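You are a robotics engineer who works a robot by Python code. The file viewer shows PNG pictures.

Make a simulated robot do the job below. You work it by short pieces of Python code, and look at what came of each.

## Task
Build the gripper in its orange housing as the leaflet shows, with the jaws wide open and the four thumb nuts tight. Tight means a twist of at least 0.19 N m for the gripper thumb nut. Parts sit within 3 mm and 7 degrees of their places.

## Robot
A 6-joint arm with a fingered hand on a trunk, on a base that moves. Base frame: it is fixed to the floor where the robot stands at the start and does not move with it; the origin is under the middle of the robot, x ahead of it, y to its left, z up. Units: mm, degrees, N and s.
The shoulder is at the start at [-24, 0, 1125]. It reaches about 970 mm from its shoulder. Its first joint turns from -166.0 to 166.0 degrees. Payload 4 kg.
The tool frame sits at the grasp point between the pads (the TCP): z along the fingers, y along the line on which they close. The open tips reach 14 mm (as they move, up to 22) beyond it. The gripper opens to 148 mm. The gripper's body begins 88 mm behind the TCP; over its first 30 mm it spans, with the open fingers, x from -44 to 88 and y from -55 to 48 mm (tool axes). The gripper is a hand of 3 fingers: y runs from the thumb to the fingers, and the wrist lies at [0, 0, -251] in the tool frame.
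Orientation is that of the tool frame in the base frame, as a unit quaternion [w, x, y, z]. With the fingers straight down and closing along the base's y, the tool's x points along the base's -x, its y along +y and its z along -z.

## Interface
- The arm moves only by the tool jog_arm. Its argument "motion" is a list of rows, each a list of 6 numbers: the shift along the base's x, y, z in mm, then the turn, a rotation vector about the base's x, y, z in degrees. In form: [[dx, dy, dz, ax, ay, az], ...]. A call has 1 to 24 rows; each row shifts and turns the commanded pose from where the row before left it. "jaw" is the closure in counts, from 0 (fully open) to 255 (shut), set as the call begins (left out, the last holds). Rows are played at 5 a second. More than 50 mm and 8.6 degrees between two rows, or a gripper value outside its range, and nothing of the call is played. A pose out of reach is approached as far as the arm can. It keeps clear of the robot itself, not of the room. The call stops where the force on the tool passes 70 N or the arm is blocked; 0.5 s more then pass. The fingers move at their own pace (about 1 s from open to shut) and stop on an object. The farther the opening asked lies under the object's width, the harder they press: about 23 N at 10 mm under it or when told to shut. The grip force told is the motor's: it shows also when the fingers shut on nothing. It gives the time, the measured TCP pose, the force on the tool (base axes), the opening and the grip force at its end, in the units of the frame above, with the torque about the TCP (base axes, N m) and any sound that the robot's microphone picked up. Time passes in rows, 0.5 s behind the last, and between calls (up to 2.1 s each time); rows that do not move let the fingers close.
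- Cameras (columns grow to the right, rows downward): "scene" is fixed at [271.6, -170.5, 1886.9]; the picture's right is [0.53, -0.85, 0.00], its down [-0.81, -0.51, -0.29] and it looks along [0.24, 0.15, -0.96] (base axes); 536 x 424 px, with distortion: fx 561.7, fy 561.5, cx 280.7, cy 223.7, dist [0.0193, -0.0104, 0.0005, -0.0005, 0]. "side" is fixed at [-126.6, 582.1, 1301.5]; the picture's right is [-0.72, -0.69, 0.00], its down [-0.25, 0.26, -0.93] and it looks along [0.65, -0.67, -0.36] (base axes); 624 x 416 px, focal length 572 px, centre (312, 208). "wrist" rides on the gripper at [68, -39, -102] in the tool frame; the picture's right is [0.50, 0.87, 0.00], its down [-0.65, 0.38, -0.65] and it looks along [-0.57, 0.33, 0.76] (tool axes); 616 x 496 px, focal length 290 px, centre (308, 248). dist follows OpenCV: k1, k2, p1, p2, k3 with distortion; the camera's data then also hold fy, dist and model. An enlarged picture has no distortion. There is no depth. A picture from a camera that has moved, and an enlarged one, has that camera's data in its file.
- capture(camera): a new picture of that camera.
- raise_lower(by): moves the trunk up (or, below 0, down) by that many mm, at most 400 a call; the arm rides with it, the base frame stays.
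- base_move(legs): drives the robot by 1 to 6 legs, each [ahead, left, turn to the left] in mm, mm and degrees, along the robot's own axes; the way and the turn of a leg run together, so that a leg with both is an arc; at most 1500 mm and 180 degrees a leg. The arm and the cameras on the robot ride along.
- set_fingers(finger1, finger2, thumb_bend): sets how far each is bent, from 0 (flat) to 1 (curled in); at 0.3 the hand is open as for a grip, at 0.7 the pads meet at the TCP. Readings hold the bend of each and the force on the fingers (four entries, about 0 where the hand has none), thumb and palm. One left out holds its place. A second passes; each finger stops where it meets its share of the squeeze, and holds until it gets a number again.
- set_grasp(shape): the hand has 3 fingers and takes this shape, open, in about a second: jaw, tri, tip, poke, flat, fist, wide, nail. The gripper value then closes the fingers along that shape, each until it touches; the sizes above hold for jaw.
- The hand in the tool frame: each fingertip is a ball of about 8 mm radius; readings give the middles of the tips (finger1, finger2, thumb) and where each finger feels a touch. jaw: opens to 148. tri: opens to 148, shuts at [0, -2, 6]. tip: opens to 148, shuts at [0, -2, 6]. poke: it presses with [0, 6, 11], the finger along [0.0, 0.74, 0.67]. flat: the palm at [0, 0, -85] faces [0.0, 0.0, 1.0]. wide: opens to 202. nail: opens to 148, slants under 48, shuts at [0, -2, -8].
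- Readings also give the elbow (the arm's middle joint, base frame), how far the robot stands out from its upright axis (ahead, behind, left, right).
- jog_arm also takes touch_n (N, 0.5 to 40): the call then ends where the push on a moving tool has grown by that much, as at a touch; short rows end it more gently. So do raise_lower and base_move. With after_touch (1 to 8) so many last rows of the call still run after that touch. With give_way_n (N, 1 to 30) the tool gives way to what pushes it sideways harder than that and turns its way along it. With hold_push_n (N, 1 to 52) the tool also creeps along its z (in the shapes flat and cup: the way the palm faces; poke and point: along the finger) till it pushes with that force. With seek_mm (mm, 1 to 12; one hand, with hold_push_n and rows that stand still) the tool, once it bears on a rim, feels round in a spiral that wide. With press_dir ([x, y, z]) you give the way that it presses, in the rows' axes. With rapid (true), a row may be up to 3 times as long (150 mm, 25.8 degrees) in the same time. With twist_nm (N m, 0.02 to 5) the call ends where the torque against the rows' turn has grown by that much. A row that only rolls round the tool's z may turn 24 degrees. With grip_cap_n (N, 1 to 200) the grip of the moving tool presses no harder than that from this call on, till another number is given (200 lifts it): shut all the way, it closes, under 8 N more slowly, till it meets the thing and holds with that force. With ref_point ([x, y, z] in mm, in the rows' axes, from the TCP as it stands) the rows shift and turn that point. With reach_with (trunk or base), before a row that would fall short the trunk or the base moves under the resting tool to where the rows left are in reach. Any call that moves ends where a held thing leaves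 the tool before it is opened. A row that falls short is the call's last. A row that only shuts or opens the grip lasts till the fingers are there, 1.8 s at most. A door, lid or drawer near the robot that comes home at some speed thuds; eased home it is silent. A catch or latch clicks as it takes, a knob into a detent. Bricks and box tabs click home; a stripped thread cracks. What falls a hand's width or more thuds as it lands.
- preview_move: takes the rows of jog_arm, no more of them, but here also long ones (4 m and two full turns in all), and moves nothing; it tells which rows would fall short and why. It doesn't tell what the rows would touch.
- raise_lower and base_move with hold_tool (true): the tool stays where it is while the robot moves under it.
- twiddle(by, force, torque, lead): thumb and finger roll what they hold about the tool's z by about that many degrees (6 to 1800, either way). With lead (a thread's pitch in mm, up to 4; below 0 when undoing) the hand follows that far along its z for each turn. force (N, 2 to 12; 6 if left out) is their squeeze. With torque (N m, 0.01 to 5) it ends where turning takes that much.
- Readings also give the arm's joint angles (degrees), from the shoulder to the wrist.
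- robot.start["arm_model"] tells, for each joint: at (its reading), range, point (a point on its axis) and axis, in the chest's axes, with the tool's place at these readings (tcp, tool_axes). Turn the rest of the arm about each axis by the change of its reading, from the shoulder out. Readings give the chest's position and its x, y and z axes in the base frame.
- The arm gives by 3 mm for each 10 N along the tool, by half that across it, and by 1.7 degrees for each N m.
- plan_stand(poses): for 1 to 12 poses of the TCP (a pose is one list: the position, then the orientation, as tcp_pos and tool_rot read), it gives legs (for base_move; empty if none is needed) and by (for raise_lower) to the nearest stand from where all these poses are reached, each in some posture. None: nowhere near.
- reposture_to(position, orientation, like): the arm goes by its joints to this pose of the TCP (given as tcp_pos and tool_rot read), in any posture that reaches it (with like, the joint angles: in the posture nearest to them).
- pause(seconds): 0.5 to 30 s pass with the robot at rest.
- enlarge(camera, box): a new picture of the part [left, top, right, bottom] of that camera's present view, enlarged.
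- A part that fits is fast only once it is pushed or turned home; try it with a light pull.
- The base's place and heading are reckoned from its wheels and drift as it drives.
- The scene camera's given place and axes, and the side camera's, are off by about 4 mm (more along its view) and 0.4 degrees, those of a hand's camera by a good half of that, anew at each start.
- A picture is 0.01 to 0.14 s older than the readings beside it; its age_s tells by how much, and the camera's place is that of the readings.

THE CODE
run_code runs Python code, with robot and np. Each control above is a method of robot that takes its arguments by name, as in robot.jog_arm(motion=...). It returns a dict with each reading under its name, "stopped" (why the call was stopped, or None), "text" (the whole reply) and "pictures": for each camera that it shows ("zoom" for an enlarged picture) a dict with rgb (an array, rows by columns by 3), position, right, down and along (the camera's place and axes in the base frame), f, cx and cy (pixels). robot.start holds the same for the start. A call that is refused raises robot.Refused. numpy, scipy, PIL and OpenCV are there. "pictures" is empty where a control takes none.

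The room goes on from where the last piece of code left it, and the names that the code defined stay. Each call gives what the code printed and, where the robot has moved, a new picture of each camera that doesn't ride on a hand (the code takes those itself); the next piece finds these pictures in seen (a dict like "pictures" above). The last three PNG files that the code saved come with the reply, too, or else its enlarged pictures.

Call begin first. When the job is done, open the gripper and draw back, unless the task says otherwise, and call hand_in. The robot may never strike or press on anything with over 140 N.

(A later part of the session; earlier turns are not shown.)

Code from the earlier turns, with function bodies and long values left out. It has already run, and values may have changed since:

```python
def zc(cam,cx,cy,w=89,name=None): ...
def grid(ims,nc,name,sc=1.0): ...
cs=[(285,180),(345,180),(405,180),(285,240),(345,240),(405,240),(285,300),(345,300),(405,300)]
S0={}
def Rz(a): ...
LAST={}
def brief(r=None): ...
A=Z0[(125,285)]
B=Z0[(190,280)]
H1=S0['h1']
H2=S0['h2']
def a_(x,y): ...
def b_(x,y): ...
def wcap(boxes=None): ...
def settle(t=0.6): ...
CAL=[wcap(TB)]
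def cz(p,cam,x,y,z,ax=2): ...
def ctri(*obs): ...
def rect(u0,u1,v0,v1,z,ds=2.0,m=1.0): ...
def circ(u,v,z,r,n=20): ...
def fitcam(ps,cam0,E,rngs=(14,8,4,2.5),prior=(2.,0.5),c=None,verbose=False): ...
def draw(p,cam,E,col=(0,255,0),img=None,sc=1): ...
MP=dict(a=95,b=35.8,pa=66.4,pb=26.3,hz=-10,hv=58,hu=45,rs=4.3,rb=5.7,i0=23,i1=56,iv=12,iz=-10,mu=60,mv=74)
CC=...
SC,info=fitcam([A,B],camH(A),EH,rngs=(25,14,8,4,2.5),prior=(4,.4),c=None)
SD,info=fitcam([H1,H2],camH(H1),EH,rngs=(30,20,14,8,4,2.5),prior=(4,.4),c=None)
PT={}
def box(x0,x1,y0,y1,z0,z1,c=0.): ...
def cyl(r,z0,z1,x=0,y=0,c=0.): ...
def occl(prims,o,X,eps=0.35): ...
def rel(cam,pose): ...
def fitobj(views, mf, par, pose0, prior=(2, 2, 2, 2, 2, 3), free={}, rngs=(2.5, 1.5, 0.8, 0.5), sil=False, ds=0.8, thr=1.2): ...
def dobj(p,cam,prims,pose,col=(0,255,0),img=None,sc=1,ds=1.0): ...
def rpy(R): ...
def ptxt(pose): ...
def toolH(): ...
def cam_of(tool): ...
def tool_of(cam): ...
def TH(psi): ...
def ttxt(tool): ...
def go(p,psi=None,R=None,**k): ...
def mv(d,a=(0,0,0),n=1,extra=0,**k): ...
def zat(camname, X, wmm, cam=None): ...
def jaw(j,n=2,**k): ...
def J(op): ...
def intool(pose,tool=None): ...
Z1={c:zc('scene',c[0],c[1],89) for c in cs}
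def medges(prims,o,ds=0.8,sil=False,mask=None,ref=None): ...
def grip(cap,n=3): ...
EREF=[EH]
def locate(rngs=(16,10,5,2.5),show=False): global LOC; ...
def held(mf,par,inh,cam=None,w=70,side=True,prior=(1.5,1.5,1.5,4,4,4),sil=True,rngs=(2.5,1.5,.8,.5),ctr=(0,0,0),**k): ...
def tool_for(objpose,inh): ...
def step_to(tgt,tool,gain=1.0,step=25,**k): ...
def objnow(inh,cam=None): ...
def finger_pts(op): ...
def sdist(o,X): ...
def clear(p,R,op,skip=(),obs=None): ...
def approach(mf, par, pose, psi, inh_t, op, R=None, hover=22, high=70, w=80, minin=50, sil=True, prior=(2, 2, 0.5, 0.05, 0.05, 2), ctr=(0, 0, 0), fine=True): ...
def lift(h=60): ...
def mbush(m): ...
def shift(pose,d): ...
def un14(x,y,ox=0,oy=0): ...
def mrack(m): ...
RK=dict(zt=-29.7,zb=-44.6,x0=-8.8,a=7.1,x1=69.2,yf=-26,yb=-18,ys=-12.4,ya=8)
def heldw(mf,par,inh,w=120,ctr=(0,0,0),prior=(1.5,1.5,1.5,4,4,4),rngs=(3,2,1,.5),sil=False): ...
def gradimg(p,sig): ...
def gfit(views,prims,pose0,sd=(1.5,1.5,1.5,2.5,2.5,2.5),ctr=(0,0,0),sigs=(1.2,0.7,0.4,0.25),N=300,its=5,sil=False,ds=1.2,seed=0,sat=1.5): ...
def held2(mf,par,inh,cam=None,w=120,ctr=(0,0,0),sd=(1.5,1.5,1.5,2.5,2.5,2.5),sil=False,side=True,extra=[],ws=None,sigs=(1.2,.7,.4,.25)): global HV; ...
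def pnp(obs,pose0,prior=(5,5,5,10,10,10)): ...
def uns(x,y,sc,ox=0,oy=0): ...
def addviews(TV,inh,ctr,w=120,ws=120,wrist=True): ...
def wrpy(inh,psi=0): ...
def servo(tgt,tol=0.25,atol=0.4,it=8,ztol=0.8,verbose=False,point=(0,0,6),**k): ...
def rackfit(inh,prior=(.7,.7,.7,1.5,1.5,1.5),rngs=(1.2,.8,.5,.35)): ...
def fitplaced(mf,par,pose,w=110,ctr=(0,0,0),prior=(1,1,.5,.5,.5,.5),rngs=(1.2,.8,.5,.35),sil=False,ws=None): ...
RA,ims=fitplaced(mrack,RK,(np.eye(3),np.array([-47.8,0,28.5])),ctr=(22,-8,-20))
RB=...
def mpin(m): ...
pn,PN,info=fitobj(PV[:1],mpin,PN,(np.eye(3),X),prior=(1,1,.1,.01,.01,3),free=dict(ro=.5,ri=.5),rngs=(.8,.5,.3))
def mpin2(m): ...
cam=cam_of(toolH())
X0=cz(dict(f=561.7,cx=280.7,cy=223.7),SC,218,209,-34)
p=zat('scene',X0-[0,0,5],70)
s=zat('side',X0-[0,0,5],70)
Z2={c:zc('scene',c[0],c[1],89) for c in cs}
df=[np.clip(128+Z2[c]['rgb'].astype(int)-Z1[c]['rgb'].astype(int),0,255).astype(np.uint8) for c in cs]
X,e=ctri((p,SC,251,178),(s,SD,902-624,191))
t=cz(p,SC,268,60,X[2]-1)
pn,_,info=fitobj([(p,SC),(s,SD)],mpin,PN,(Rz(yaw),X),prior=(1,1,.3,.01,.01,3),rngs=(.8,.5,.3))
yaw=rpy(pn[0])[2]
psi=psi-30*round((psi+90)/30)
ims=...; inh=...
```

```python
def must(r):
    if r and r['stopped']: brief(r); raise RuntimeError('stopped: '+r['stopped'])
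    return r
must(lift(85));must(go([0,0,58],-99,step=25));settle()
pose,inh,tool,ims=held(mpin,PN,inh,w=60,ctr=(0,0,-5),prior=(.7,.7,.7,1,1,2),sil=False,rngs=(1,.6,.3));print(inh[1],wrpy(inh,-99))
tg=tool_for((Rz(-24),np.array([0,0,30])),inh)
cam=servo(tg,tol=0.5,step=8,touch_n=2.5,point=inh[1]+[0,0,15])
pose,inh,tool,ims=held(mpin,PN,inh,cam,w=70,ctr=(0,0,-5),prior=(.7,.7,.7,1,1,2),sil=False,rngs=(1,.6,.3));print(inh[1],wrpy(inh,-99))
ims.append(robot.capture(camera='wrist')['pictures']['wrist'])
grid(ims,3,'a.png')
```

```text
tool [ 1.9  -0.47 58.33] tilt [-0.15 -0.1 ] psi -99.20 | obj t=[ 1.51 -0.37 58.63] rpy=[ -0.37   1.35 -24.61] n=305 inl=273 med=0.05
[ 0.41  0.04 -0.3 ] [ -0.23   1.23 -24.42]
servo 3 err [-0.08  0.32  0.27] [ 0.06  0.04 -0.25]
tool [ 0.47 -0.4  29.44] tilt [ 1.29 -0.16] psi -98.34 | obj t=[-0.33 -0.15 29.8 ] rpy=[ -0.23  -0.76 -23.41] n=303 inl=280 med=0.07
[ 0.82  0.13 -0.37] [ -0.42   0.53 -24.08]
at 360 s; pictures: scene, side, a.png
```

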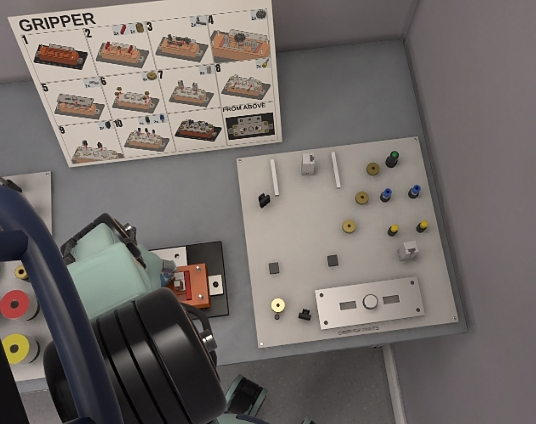

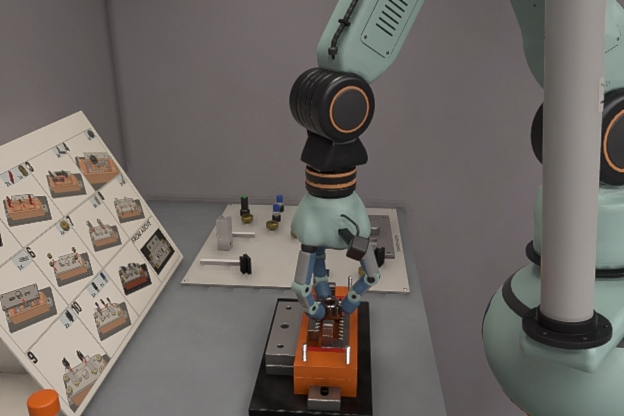

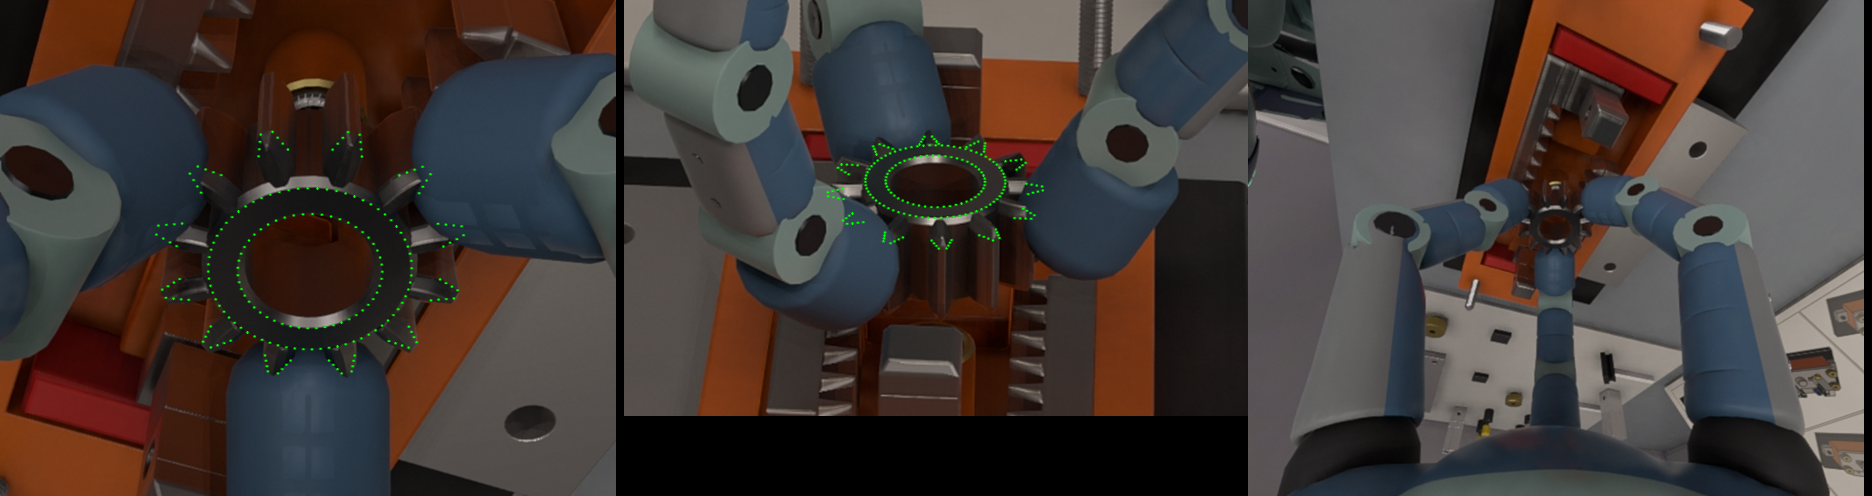

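```python
bot=inh[1]+inh[0]@[0,0,-15]
R=Rz(-0.4)@tool[0];tg=(R,np.array([0,0,2.])-R@bot)
cam=servo(tg,tol=0.25,step=3,touch_n=2.5,point=bot)
pose,tool=objnow(inh,cam)
mv([0,0,-5],n=10,touch_n=2);brief()
pose,inh,tool,ims=held(mpin,PN,inh,w=70,ctr=(0,0,-5),prior=(.7,.7,.7,1,1,2),sil=False,rngs=(1,.6,.3))
grid(ims,2,'a.png')
```

```text
servo 8 err [ 0.23  0.11 -0.25] [-0.07 -0.08  0.14]
tool [ 0.43 -0.24 16.9 ] tilt [ 1.2 -0.1] psi -98.88 | obj t=[-0.37  0.01 17.25] rpy=[ -0.2   -0.66 -23.95]
pos [299.1 109.8 919.3] rpy [ -0.15  -1.14 -58.98] F [-0.8, 0.4, 1.5] T [-0.04, 0.0, 0.0] open 28.5 grip 10.1 STOP:stopped in row 6: the force on the tool changed by as much as was asked; the commanded pose now lies on the row's line, as far along as the tool got
tool [ 1.39 -0.1  15.15] tilt [ 1.22 -0.13] psi -98.87 | obj t=[ 1.   -0.04 15.27] rpy=[ -0.05  -0.77 -24.37] n=311 inl=282 med=0.06
at 366 s; pictures: scene, side, a.png
```

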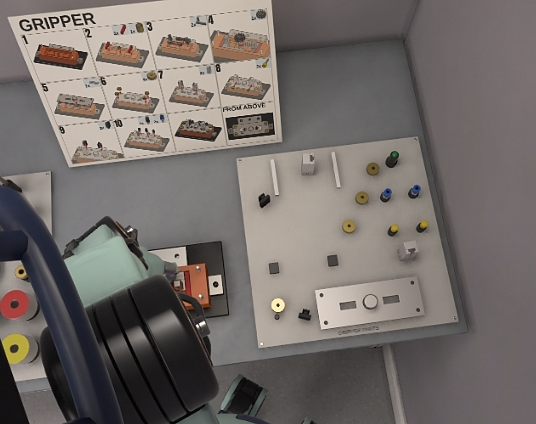

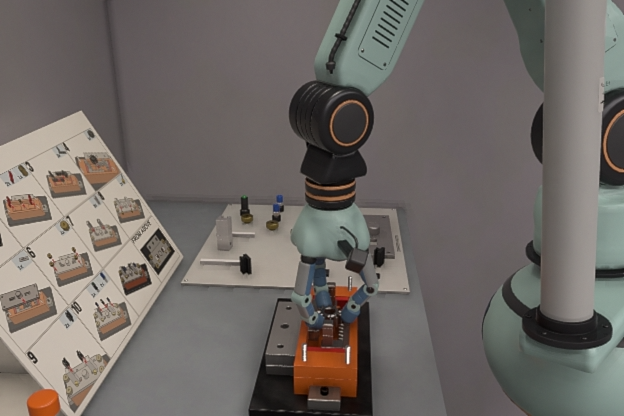

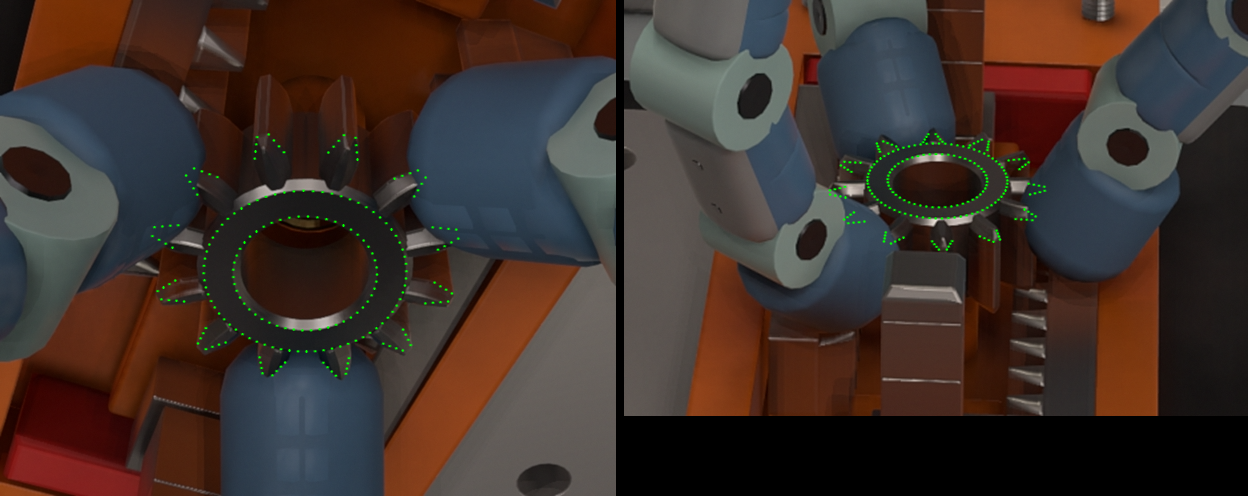

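```python
mv([-1.0,0,0.6]);brief();pose,tool=objnow(inh)
for i in range(3):
    e=-(pose[1]+pose[0]@[0,0,-15])[:2]
    if np.abs(e).max()<0.4: break
    mv([e[0]*.5,e[1]*.5,0]);pose,tool=objnow(inh)
mv([0,0,-4],n=8,touch_n=3);brief();print(LAST['finger forces'])
pose,inh,tool,ims=held(mpin,PN,inh,w=70,ctr=(0,0,-5),prior=(.7,.7,.7,1,1,2),sil=False,rngs=(1,.6,.3))
grid(ims,2,'a.png')
```

```text
pos [297.5 110.7 919.6] rpy [ -0.15  -1.14 -58.98] F [-0.4, -0.1, -0.3] T [0.05, -0.02, -0.03] open 28.8 grip 9.7
tool [-0.12  0.02 15.01] tilt [ 1.26 -0.12] psi -98.85 | obj t=[-0.51  0.08 15.12] rpy=[ -0.03  -0.81 -24.35]
pos [298.  109.8 918. ] rpy [ -0.15  -1.14 -58.98] F [-0.1, 0.2, -0.4] T [-0.04, -0.01, -0.01] open 29.1 grip 10.1 STOP:stopped in row 5: the force on the tool changed by as much as was asked; the commanded pose now lies on the row's line, as far along as the tool got
[8.6, 11.4, 0.0, 0.1, 11.3, 0.1]
tool [ 0.08 -0.14 14.47] tilt [ 1.23 -0.07] psi -98.89 | obj t=[-0.4   0.08 14.76] rpy=[  0.28  -1.32 -24.54] n=310 inl=276 med=0.06
at 368 s; pictures: scene, side, a.png
```

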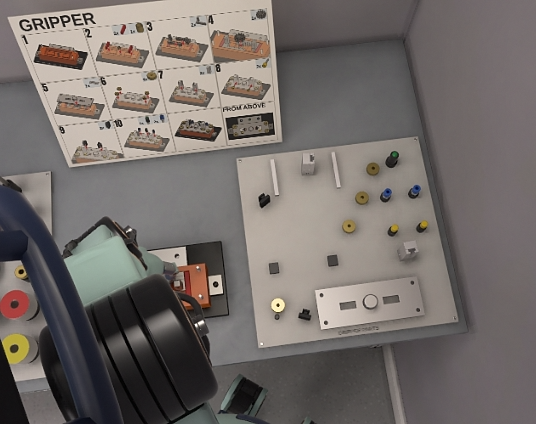

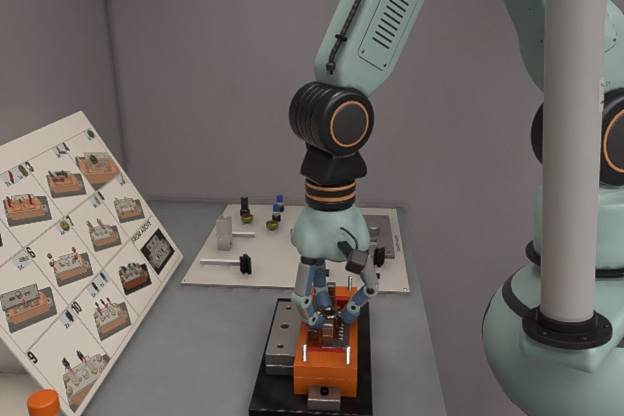

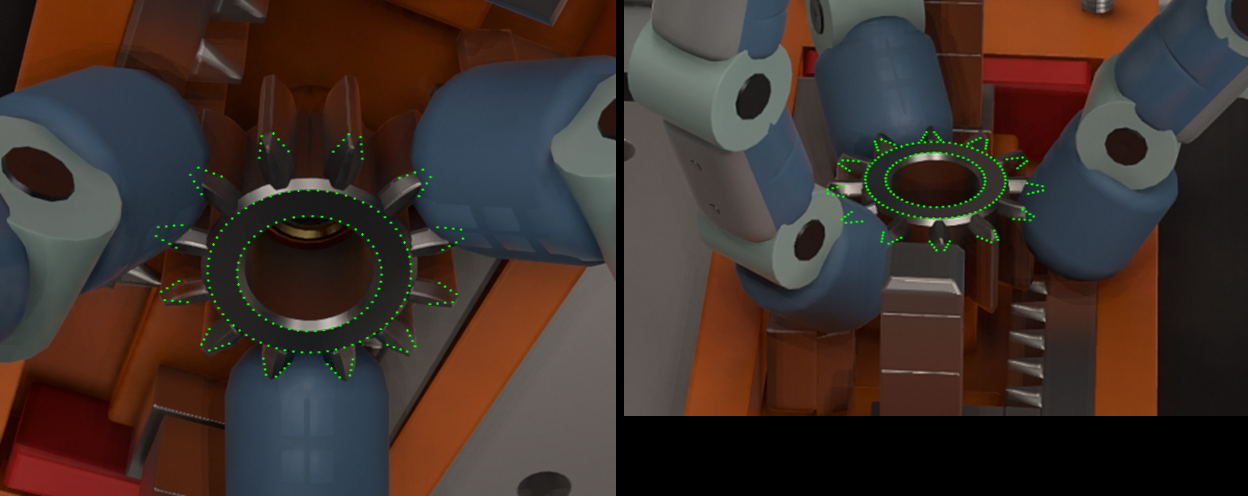

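```python
mv([0,0,0.3])
jaw(255,3,grip_cap_n=2);print(LAST['opening'],LAST['finger forces'])
jaw(J(37),3);brief()
cam=locate();ims=[zat('wrist',[0,0,3],80,cam),zat('side',[0,0,3],100)]
grid(ims,2,'a.png')
```

```text
28.2 [1.9, 3.6, 0.1, 0.1, 4.2, 0.0]
pos [298.  109.8 917.8] rpy [ -0.15  -1.14 -58.98] F [0.5, 0.9, -0.8] T [0.01, 0.0, 0.02] open 35.9 grip 0.1
at 371 s; pictures: scene, side, a.png
```

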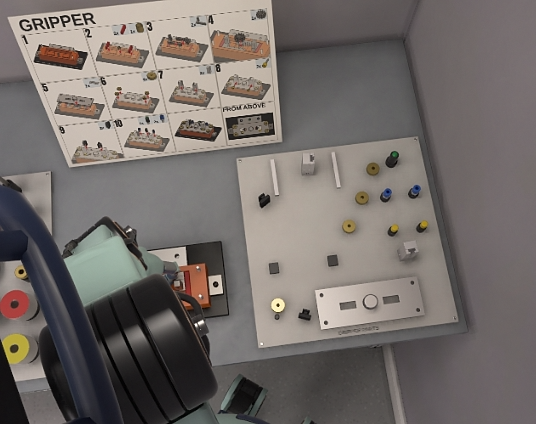

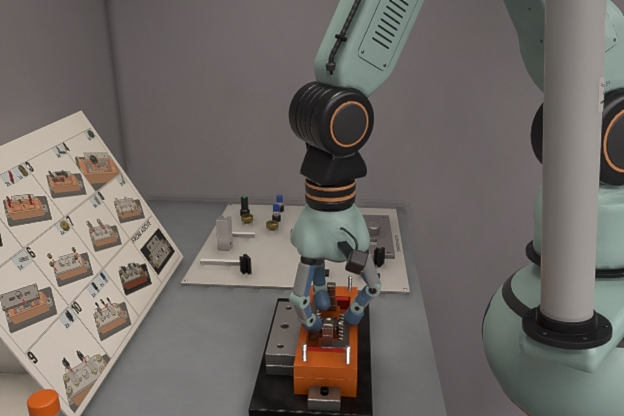

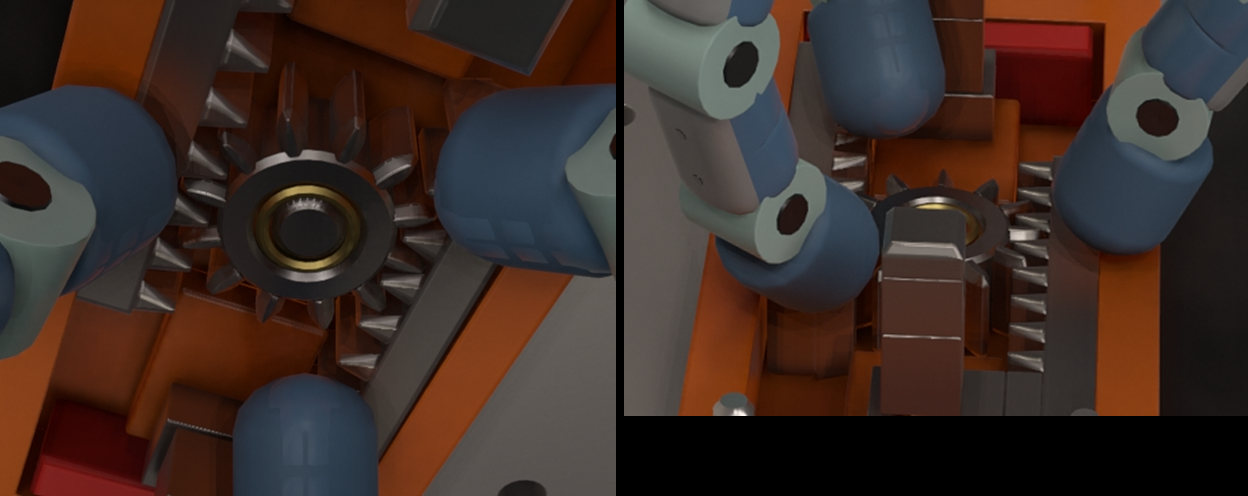

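```python
mv([0,0,50],n=6,touch_n=4);jaw(J(100),1);go([0,0,75],-30);settle()
RA,i1=fitplaced(mrack,RK,RA,ctr=(22,-8,-20),rngs=(1.5,1,.5,.35))
RB,i2=fitplaced(mrack,RK,RB,ctr=(22,-8,-20),rngs=(1.5,1,.5,.35))
PI,i3=fitplaced(mpin,PN,(Rz(3),np.array([0,0,-.3])),w=70,prior=(.5,.5,.5,.3,.3,3))
# cover
Cc=np.mean([PT[k] for k in('covBR','covFR','covBL','covFL')],0);print(Cc)
def mcover(m):
    E=[circ(su*84,sv*25,0,m['rh'],24) for su in(-1,1) for sv in(-1,1)]+[rect(m['s0'],m['s1'],-m['sv'],m['sv'],0,1,.5),rect(-m['s1'],-m['s0'],-m['sv'],m['sv'],0,1,.5)]
    return [box(-m['a'],m['a'],-m['b'],m['b'],-m['t'],0,.3),cyl(m['rk'],0,m['hk'],c=2),('edge',np.vstack(E))]
CV=dict(a=95,b=36,t=7.5,rh=3.6,s0=25,s1=55,sv=7,rk=13.5,hk=15)
V=[(Z2[(345,300)],SC),(Z2[(405,300)],SC),(S0[(365,225)],SD),(S0[(365,265)],SD)]
pc,CV,info=fitobj(V,mcover,CV,(Rz(0.4),Cc),prior=(1,1,1,.01,.01,1),free={k:1 for k in CV},rngs=(2,1.2,.7,.4),ds=1.2);print(ptxt(pc),{k:round(float(v),2) for k,v in CV.items()},info)
grid([i1[0],i2[0],i3[0]]+[dobj(p,c,mcover(CV),pc,ds=2) for p,c in V[:3]],3,'a.png')
```

```text
t=[-47.25  -0.13  29.28] rpy=[-0.29  0.03 -0.14] n=1712 inl=1274 med=0.10
t=[47.48  0.02 29.25] rpy=[  -0.48    0.25 -179.63] n=1883 inl=1344 med=0.12
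t=[ 0.16 -0.24 -0.23] rpy=[-0.13  0.14  0.66] n=371 inl=305 med=0.07
[379.41 -66.28 -37.55]
Traceback (most recent call last):
  File "code17", line 87, in fitobj
    x=least_squares(ff,x).x
      ~~~~~~~~~~~~~^^^^^^
  File "code17", line 85, in ff
    r=f(x);s=max(0.1,rng/4);r=np.sign(r)*np.sqrt(np.log1p((r/s)**2))*0.5
  File "code17", line 81, in f
    if ks: E=medges(pm2,oc,ds,sil,mask,pm)[0]
             ~~~~~~^^^^^^^^^^^^^^^^^^^^^^^
  File "code23", line 41, in medges
    return E[mask],mask
           ~^^^^^^
IndexError: boolean index did not match indexed array along axis 0; size of axis is 1554 but size of corresponding boolean axis is 1558
at 378 s; pictures: scene, side, 1200_zoom.png, 1201_zoom.png, 1202_zoom.png
```

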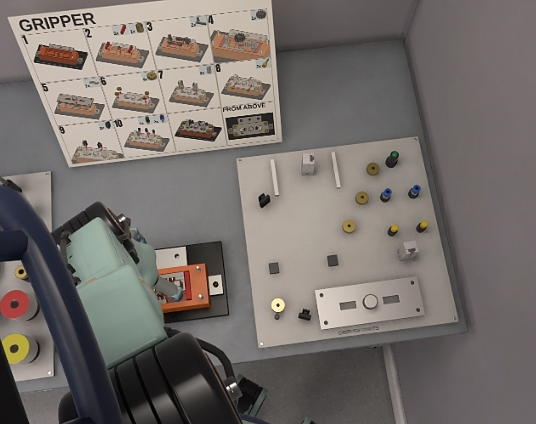

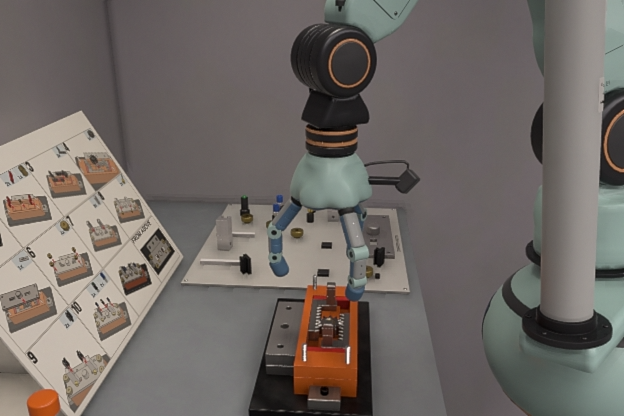

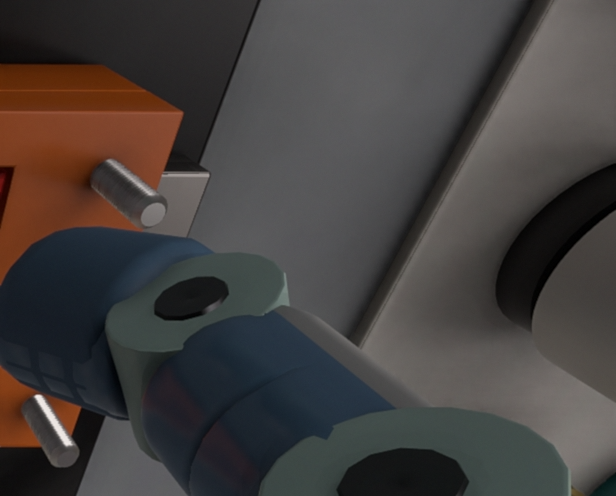

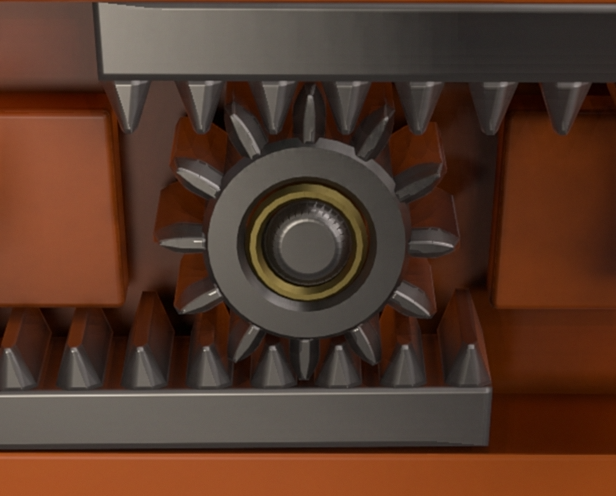

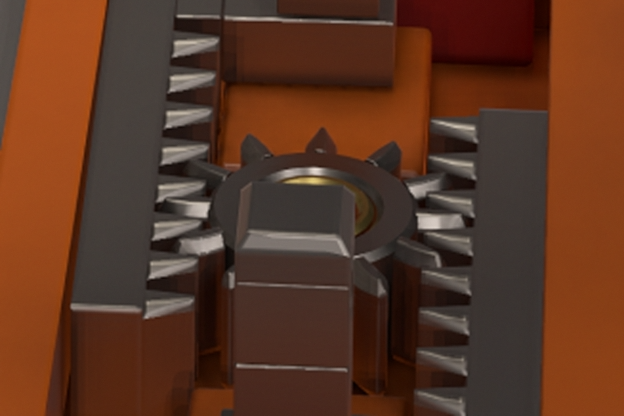

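```python
def rectn(u0,u1,v0,v1,z,n1,n2):
    c=np.array([(u0,v0,z),(u1,v0,z),(u1,v1,z),(u0,v1,z)],float);o=[]
    for i in range(4):
        a,b=c[i],c[(i+1)%4];s=np.linspace(0.05,0.95,[n1,n2][i%2]);t=(b-a)/np.linalg.norm(b-a)
        o.append(np.hstack([a+s[:,None]*(b-a),np.tile(t,(len(s),1))]))
    return np.vstack(o)
def mcover(m):
    E=[circ(su*84,sv*25,0,m['rh'],24) for su in(-1,1) for sv in(-1,1)]+[rectn(m['s0'],m['s1'],-m['sv'],m['sv'],0,24,12),rectn(-m['s1'],-m['s0'],-m['sv'],m['sv'],0,24,12)]
    return [box(-m['a'],m['a'],-m['b'],m['b'],-m['t'],0,0),cyl(m['rk'],0,m['hk'],c=2),('edge',np.vstack(E))]
CV=dict(a=95,b=36,t=7.5,rh=3.6,s0=25,s1=55,sv=7,rk=13.5,hk=15)
V=[(Z2[(345,300)],SC),(Z2[(405,300)],SC),(S0[(365,225)],SD),(S0[(365,265)],SD)]
pc,CV,info=fitobj(V,mcover,CV,(Rz(0.4),Cc),prior=(1,1,1,.01,.01,1),free={k:1 for k in CV},rngs=(2,1.2,.7,.4),ds=1.2);print(ptxt(pc),{k:round(float(v),2) for k,v in CV.items()},info)
grid([dobj(p,c,mcover(CV),pc,ds=2) for p,c in V[:3]],3,'a.png')
for psi in (-30,0,30,-90): print(psi,clear(pc[1]+[0,0,15],TH(psi),40,['knob','cover']))
```

```text
t=[379.59 -66.16 -38.13] rpy=[0.   0.   0.37] {'a': 94.86, 'b': 36.04, 't': 7.39, 'rh': 3.53, 's0': 24.82, 's1': 54.26, 'sv': 6.56, 'rk': 12.89, 'hk': 16.85} n=2832 inl=1955 med=0.12
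-30 [(58.1, 'pad2'), (58.9, 'jaw2')]
0 [(58.1, 'jaw2'), (78.9, 'pad2')]
30 [(36.4, 'jaw2'), (60.8, 'pad2')]
-90 [(36.4, 'jaw2'), (60.8, 'pad2')]
at 378 s; pictures: a.png
```

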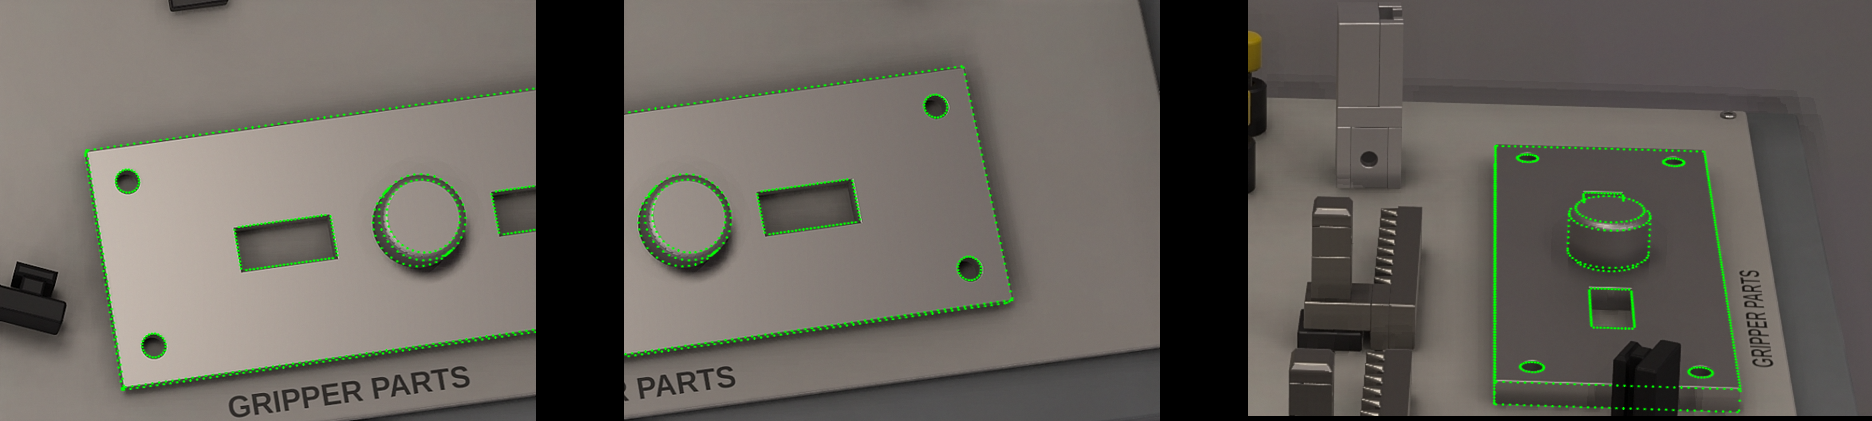

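```python
# rough numbers from the scene + side pictures
print(ctri((B,SC)+b_(1490,0)[1:],(H1,SD,31,137)) )
print('plate FR',ctri((B,SC)+b_(1553,626)[1:],(H1,SD,576,158)))
print('plate BL',cz(A,SC,*a_(64,73)[1:],-40))
print('manifold',cz(A,SC,*a_(328,47)[1:],-10),cz(B,SC,*b_(1164,15)[1:],-10))
print('house bottom',cz(H2,SD,752-624,350,-95,0),cz(H2,SD,1123-624,368,-95,0))
print('clamp',ctri((A,SC)+a_(81,549)[1:],(H2,SD,1026-624,393)),ctri((A,SC)+a_(75,377)[1:],(H2,SD,838-624,384)))
def mfix(m):
    return [box(-m['pu'],m['pu'],m['pf'],m['pb'],m['pz']-10,m['pz'],.8),box(-95,95,-MP['b'],MP['b'],m['pz'],0),box(-m['mu'],m['mu'],35,m['mv'],m['mz'],MP['hz']),
            box(94,m['cu'],-m['cv'],m['cv'],m['pz'],m['cz'],.5),box(-m['cu'],-94,-m['cv'],m['cv'],m['pz'],m['cz'],.5)]
FX=dict(pu=127,pf=-56,pb=86,pz=-41,mu=62,mv=80,mz=-26,cu=121,cv=18,cz=-26)
I3=(np.eye(3),np.zeros(3))
V=[(p,c) for ps,c in zip(CAL[:1]+CAL[4:6]+CAL[7:],CC[:1]+CC[4:6]+CC[7:]) for p in ps]+[(A,SC),(B,SC),(H1,SD),(H2,SD)]
grid([dobj(p,c,mfix(FX),I3,ds=3) for p,c in V[-4:]],2,'a.png')
```

```text
(array([125.08,  80.44, -42.17]), [3.46, 3.46])
plate FR (array([124.61, -54.53, -40.69]), [0.05, 0.05])
plate BL [-123.84   83.8   -40.  ]
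manifold [-61.6   73.91 -10.  ] [ 61.86  73.65 -10.  ]
house bottom [-95.    35.7  -39.31] [-95.   -36.06 -39.  ]
clamp (array([-119.31,  -17.78,  -26.01]), [0.12, 0.12]) (array([-119.36,   16.99,  -26.18]), [0.03, 0.03])
at 378 s; pictures: a.png
```

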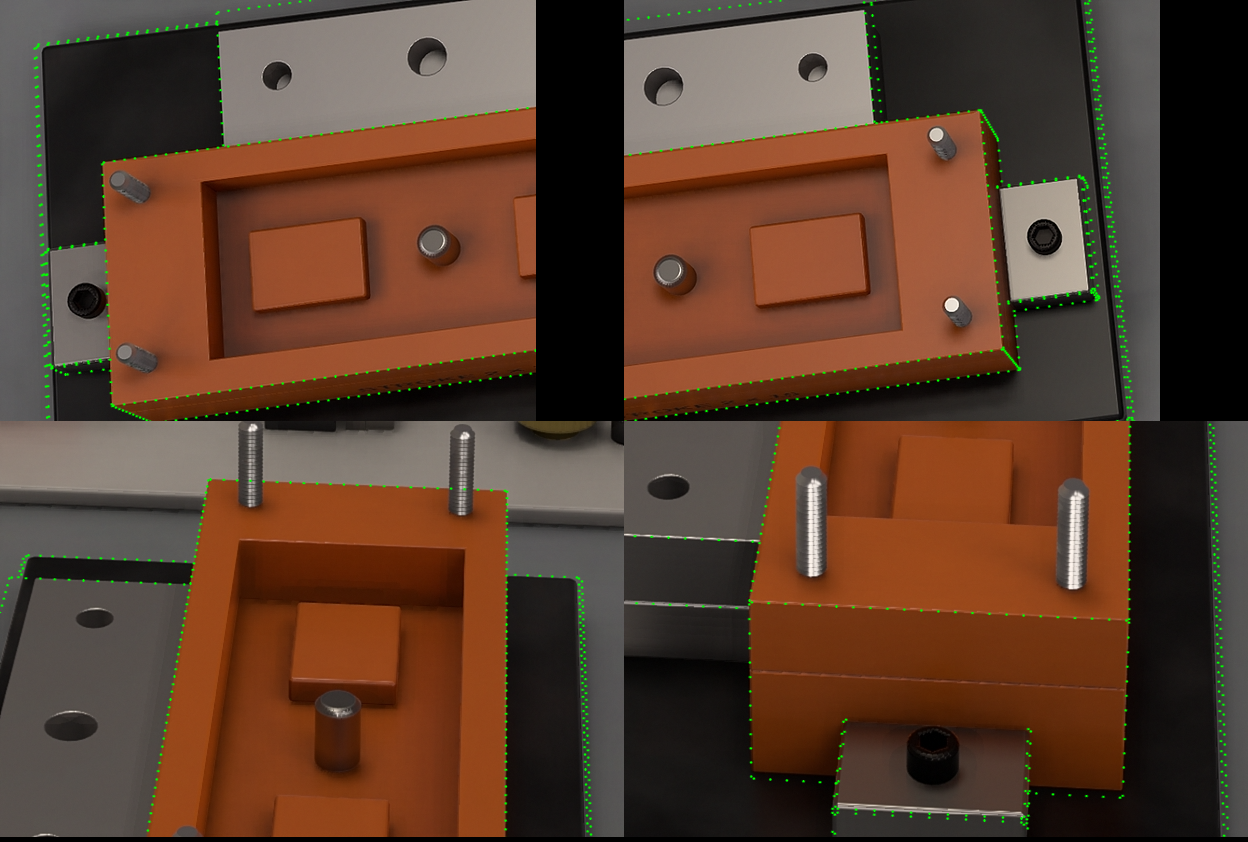

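```python
FX=dict(pu=125,pf=-55,pb=84.5,pz=-39.6,mu=61.8,mv=74,mz=-26,cu=119.6,cv=17.5,cz=-26)
_,FX,info=fitobj(V,mfix,FX,I3,prior=(.001,)*6,free={k:1 for k in FX if k!='mz'},rngs=(1.2,.7,.4),ds=3,sil=True);print({k:round(float(v),2) for k,v in FX.items()},info)
OCC=[]  # list of (prims,pose) standing in the housing frame
HELD=[None] # (prims,inh)
def refedges(cam):
    P=mfix(FX)
    E=np.vstack([medges(P,cam[1],2.5,True)[0],EREF[0]])
    oc=list(OCC)
    if HELD[0]:
        t=tool_of(cam);oc.append((HELD[0][0],(t[0]@HELD[0][1][0],t[1]+t[0]@HELD[0][1][1])))
    for pr,ps in oc:
        E=E[~occl(pr,rel(cam,ps)[1],(E[:,:3]-ps[1])@ps[0],eps=-2.0)]
    return E
TB=[[0,0,248,200],[184,0,432,200],[368,0,616,200],[0,170,248,370],[184,170,432,370],[368,170,616,370]]
def locate(rngs=(14,8,4,2.5),show=False,cam0=None):
    ps=wcap(TB); cam0=cam0 or cam_of(toolH());E=refedges(cam0)
    cam,info=fitcam(ps,cam0,E,rngs=rngs,prior=(1.0,0.25),c=toolH()[1])
    global LOC; LOC=(ps,cam,info,E)
    if show or info['inl']<120: print('loc',info)
    return cam
cam=locate(show=True);print(ttxt(tool_of(cam)))
grid([draw(p,cam,LOC[3]) for p in LOC[0]],3,'b.png',0.7)
CV['hk']=15.5;CV['rk']=13
go([120,-20,80],-30)
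inh,ims=approach(mcover,CV,(pc[0],pc[1]+[-.5,-1.3,.4]),-29.6,[0,0,15.2],40,w=200,hover=25,high=70,sil=False,minin=200)
brief();ims.append(zat('side',pc[1]+[0,0,10],110))
grid(ims,3,'a.png')
```

```text
{'pu': 124.36, 'pf': -54.56, 'pb': 84.4, 'pz': -39.93, 'mu': 61.99, 'mv': 73.83, 'mz': -26.0, 'cu': 119.49, 'cv': 17.91, 'cz': -26.1} n=2580 inl=2272 med=0.07
loc {'d': array([ 0.8 ,  0.36, -0.07, -0.02, -0.01,  0.08]), 'n': 1428, 'inl': 1263, 'med': 0.28141159725967546}
tool [ 0.63  0.91 76.65] tilt [ 0.08 -0.01] psi -29.89
tool [379.23 -66.53   2.05] tilt [0.1  0.12] psi -29.40 | obj t=[379.7  -67.88 -38.08] rpy=[ 0.   -0.06  0.32] n=868 inl=657 med=0.10 in tool [ 1.01 -1.15 40.13]
tool [378.66 -68.15 -23.34] tilt [ 0.2 -0. ] psi -29.40 | obj t=[379.13 -67.62 -38.25] rpy=[ 0.01 -0.03  0.38] n=828 inl=647 med=0.07 in tool [-0.64 -0.14 14.91]
pos [ 488.8 -224.3  880.5] rpy [-0.02 -0.23 10.44] F [-0.2, -0.2, 0.5] T [-0.03, 0.01, 0.04] open 39.4 grip 0.1
at 386 s; pictures: scene, side, b.png, a.png
```

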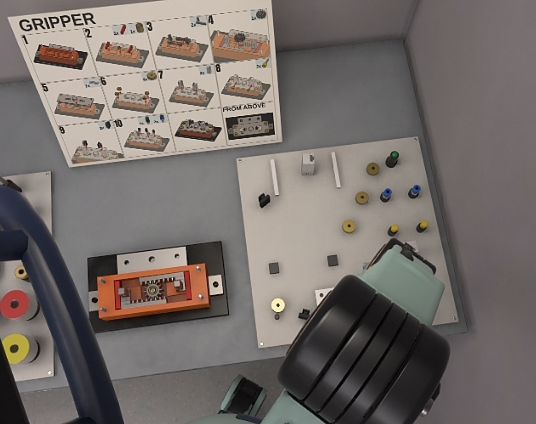

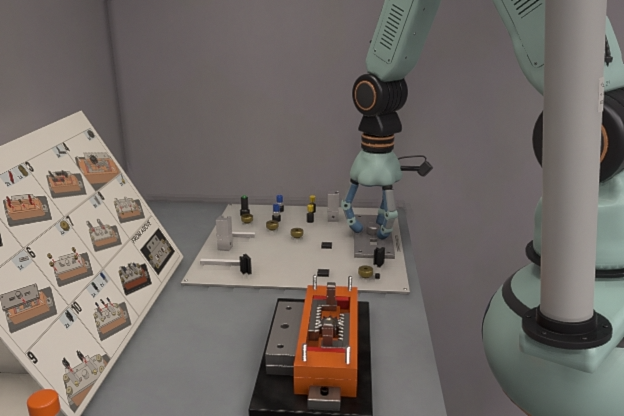

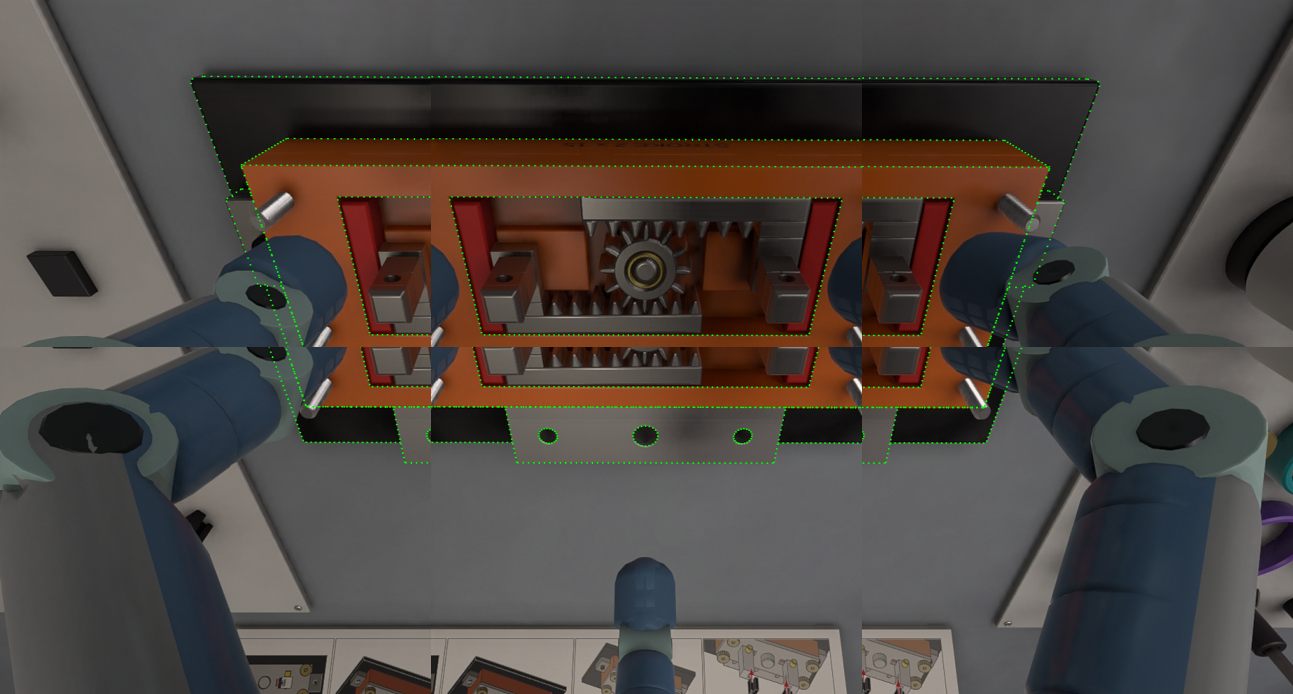

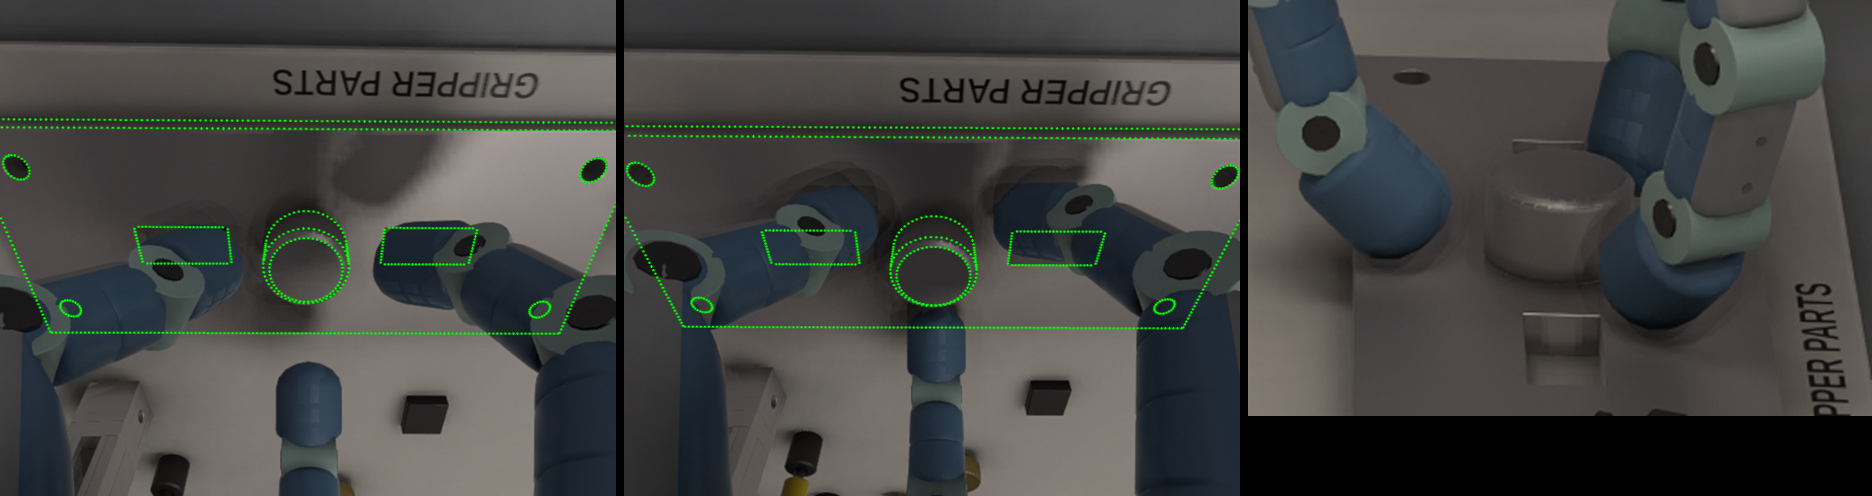

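```python
grip(6,1);grip(18)
inh,i1=heldw(mcover,CV,inh,w=220,prior=(1,1,1,2,2,2),rngs=(2,1,.5,.3))
mv([0,0,7],n=3);settle(1);brief();print(LAST['mean force'],LAST['fingertips'])
inh,i2=heldw(mcover,CV,inh,w=220,prior=(1,1,1,2,2,2),rngs=(2,1,.5,.3))
settle(5)
inh,i3=heldw(mcover,CV,inh,w=220,prior=(1,1,1,2,2,2),rngs=(2,1,.5,.3))
grid([i3,zat('side',pc[1]+[0,0,10],130)],2,'a.png')
```

```text
open 20.4 grip 4.7 [3.8, 4.7, 0.0, 0.0, 4.0, 0.0] [[14.7, 9.1, 5.4], [-17.6, 10.6, 6.2], [0.3, -18.7, 5.9]] [0.3, 0.6, 0.6]
open 21.3 grip 12.1 [10.4, 12.4, 0.0, 0.0, 11.7, 0.0] [[15.2, 8.6, 6.0], [-15.8, 8.9, 6.0], [0.1, -17.6, 4.5]] [-0.9, -0.1, -0.5]
in hand [-0.68 -0.59 14.41] world rpy [ 0.08 -0.11  0.22] n=761 inl=594 med=0.08
pos [ 488.  -224.   887.5] rpy [-0.01 -0.11 10.44] F [-0.1, 0.0, -3.3] T [0.0, -0.03, 0.0] open 21.3 grip 18.0
[0.2, 0.13, -2.83] [[14.1, 8.0, 5.2], [-15.8, 8.9, 6.0], [0.1, -17.6, 4.5]]
in hand [-0.88 -0.82 14.25] world rpy [-0.94  0.65 -1.12] n=810 inl=617 med=0.06
in hand [-0.8  -0.83 14.28] world rpy [-0.86  0.53 -0.66] n=817 inl=632 med=0.06
at 396 s; pictures: scene, side, a.png
```

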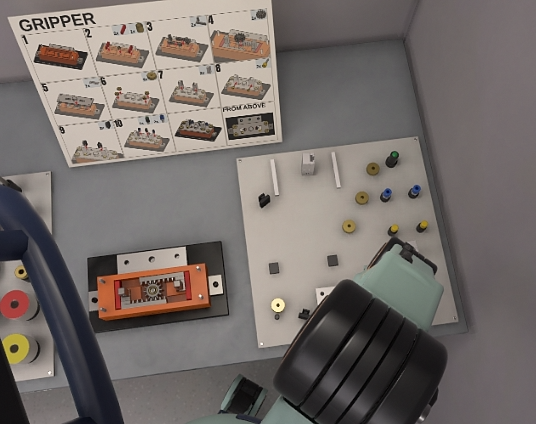

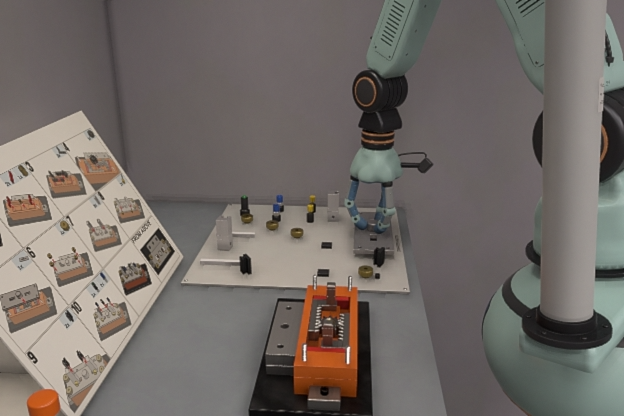

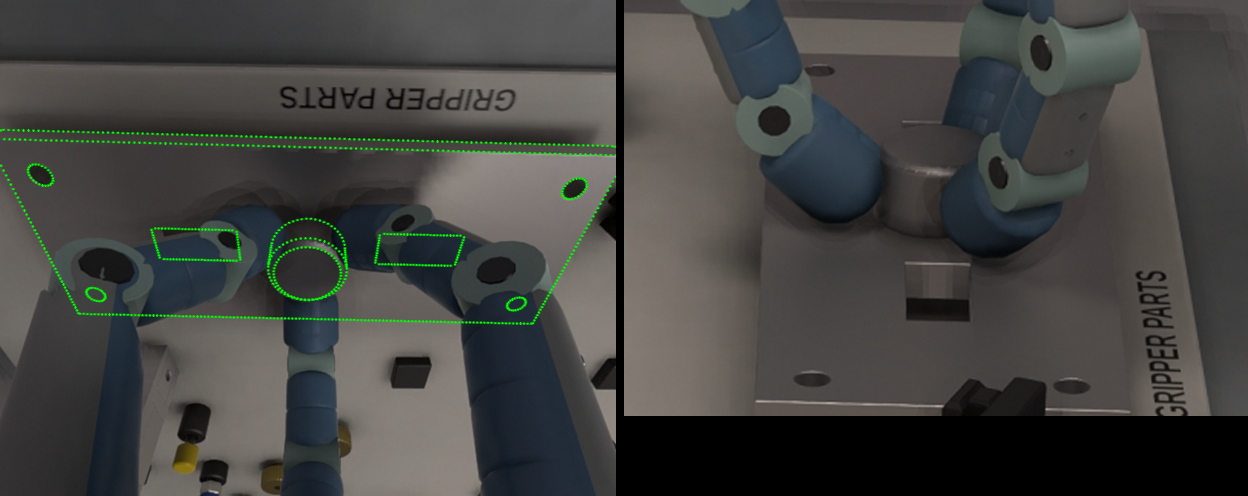

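```python
must(lift(90));must(go([200,-30,74],-29.3,step=22));must(go([0,0,66],-29.3,step=22));settle()
def coverfit(inh):
    HELD[0]=(mcover(CV),inh)
    cam=locate();tool=tool_of(cam);pose=(tool[0]@inh[0],tool[1]+tool[0]@inh[1])
    V=[(p,cam) for p in LOC[0]]+[(zat('side',shift(pose,[u,0,0])[1],110),SD) for u in(-70,70)]
    pose,_,info=fitobj(V,mcover,CV,pose,prior=(1,1,1,1,1,2),rngs=(2,1,.5,.3),ds=1.5)
    print(ttxt(tool),'| obj',ptxt(pose),info,LOC[2]['inl']);inh=intool(pose,tool);HELD[0]=(mcover(CV),inh)
    return inh,pose,tool,[dobj(p,c,mcover(CV),pose,ds=2.5) for p,c in V]
inh,pose,tool,ims=coverfit(inh);print(inh[1])
grid([ims[0],ims[2],ims[6],ims[7]],2,'a.png',0.9)
```

```text
tool [ 0.36  1.49 63.83] tilt [-0.72 -0.14] psi -29.45 | obj t=[ 0.78  1.37 50.08] rpy=[-2.46  0.71 -1.31] n=1139 inl=803 med=0.11 437
[-0.28 -0.38 13.74]
at 404 s; pictures: scene, side, a.png
```

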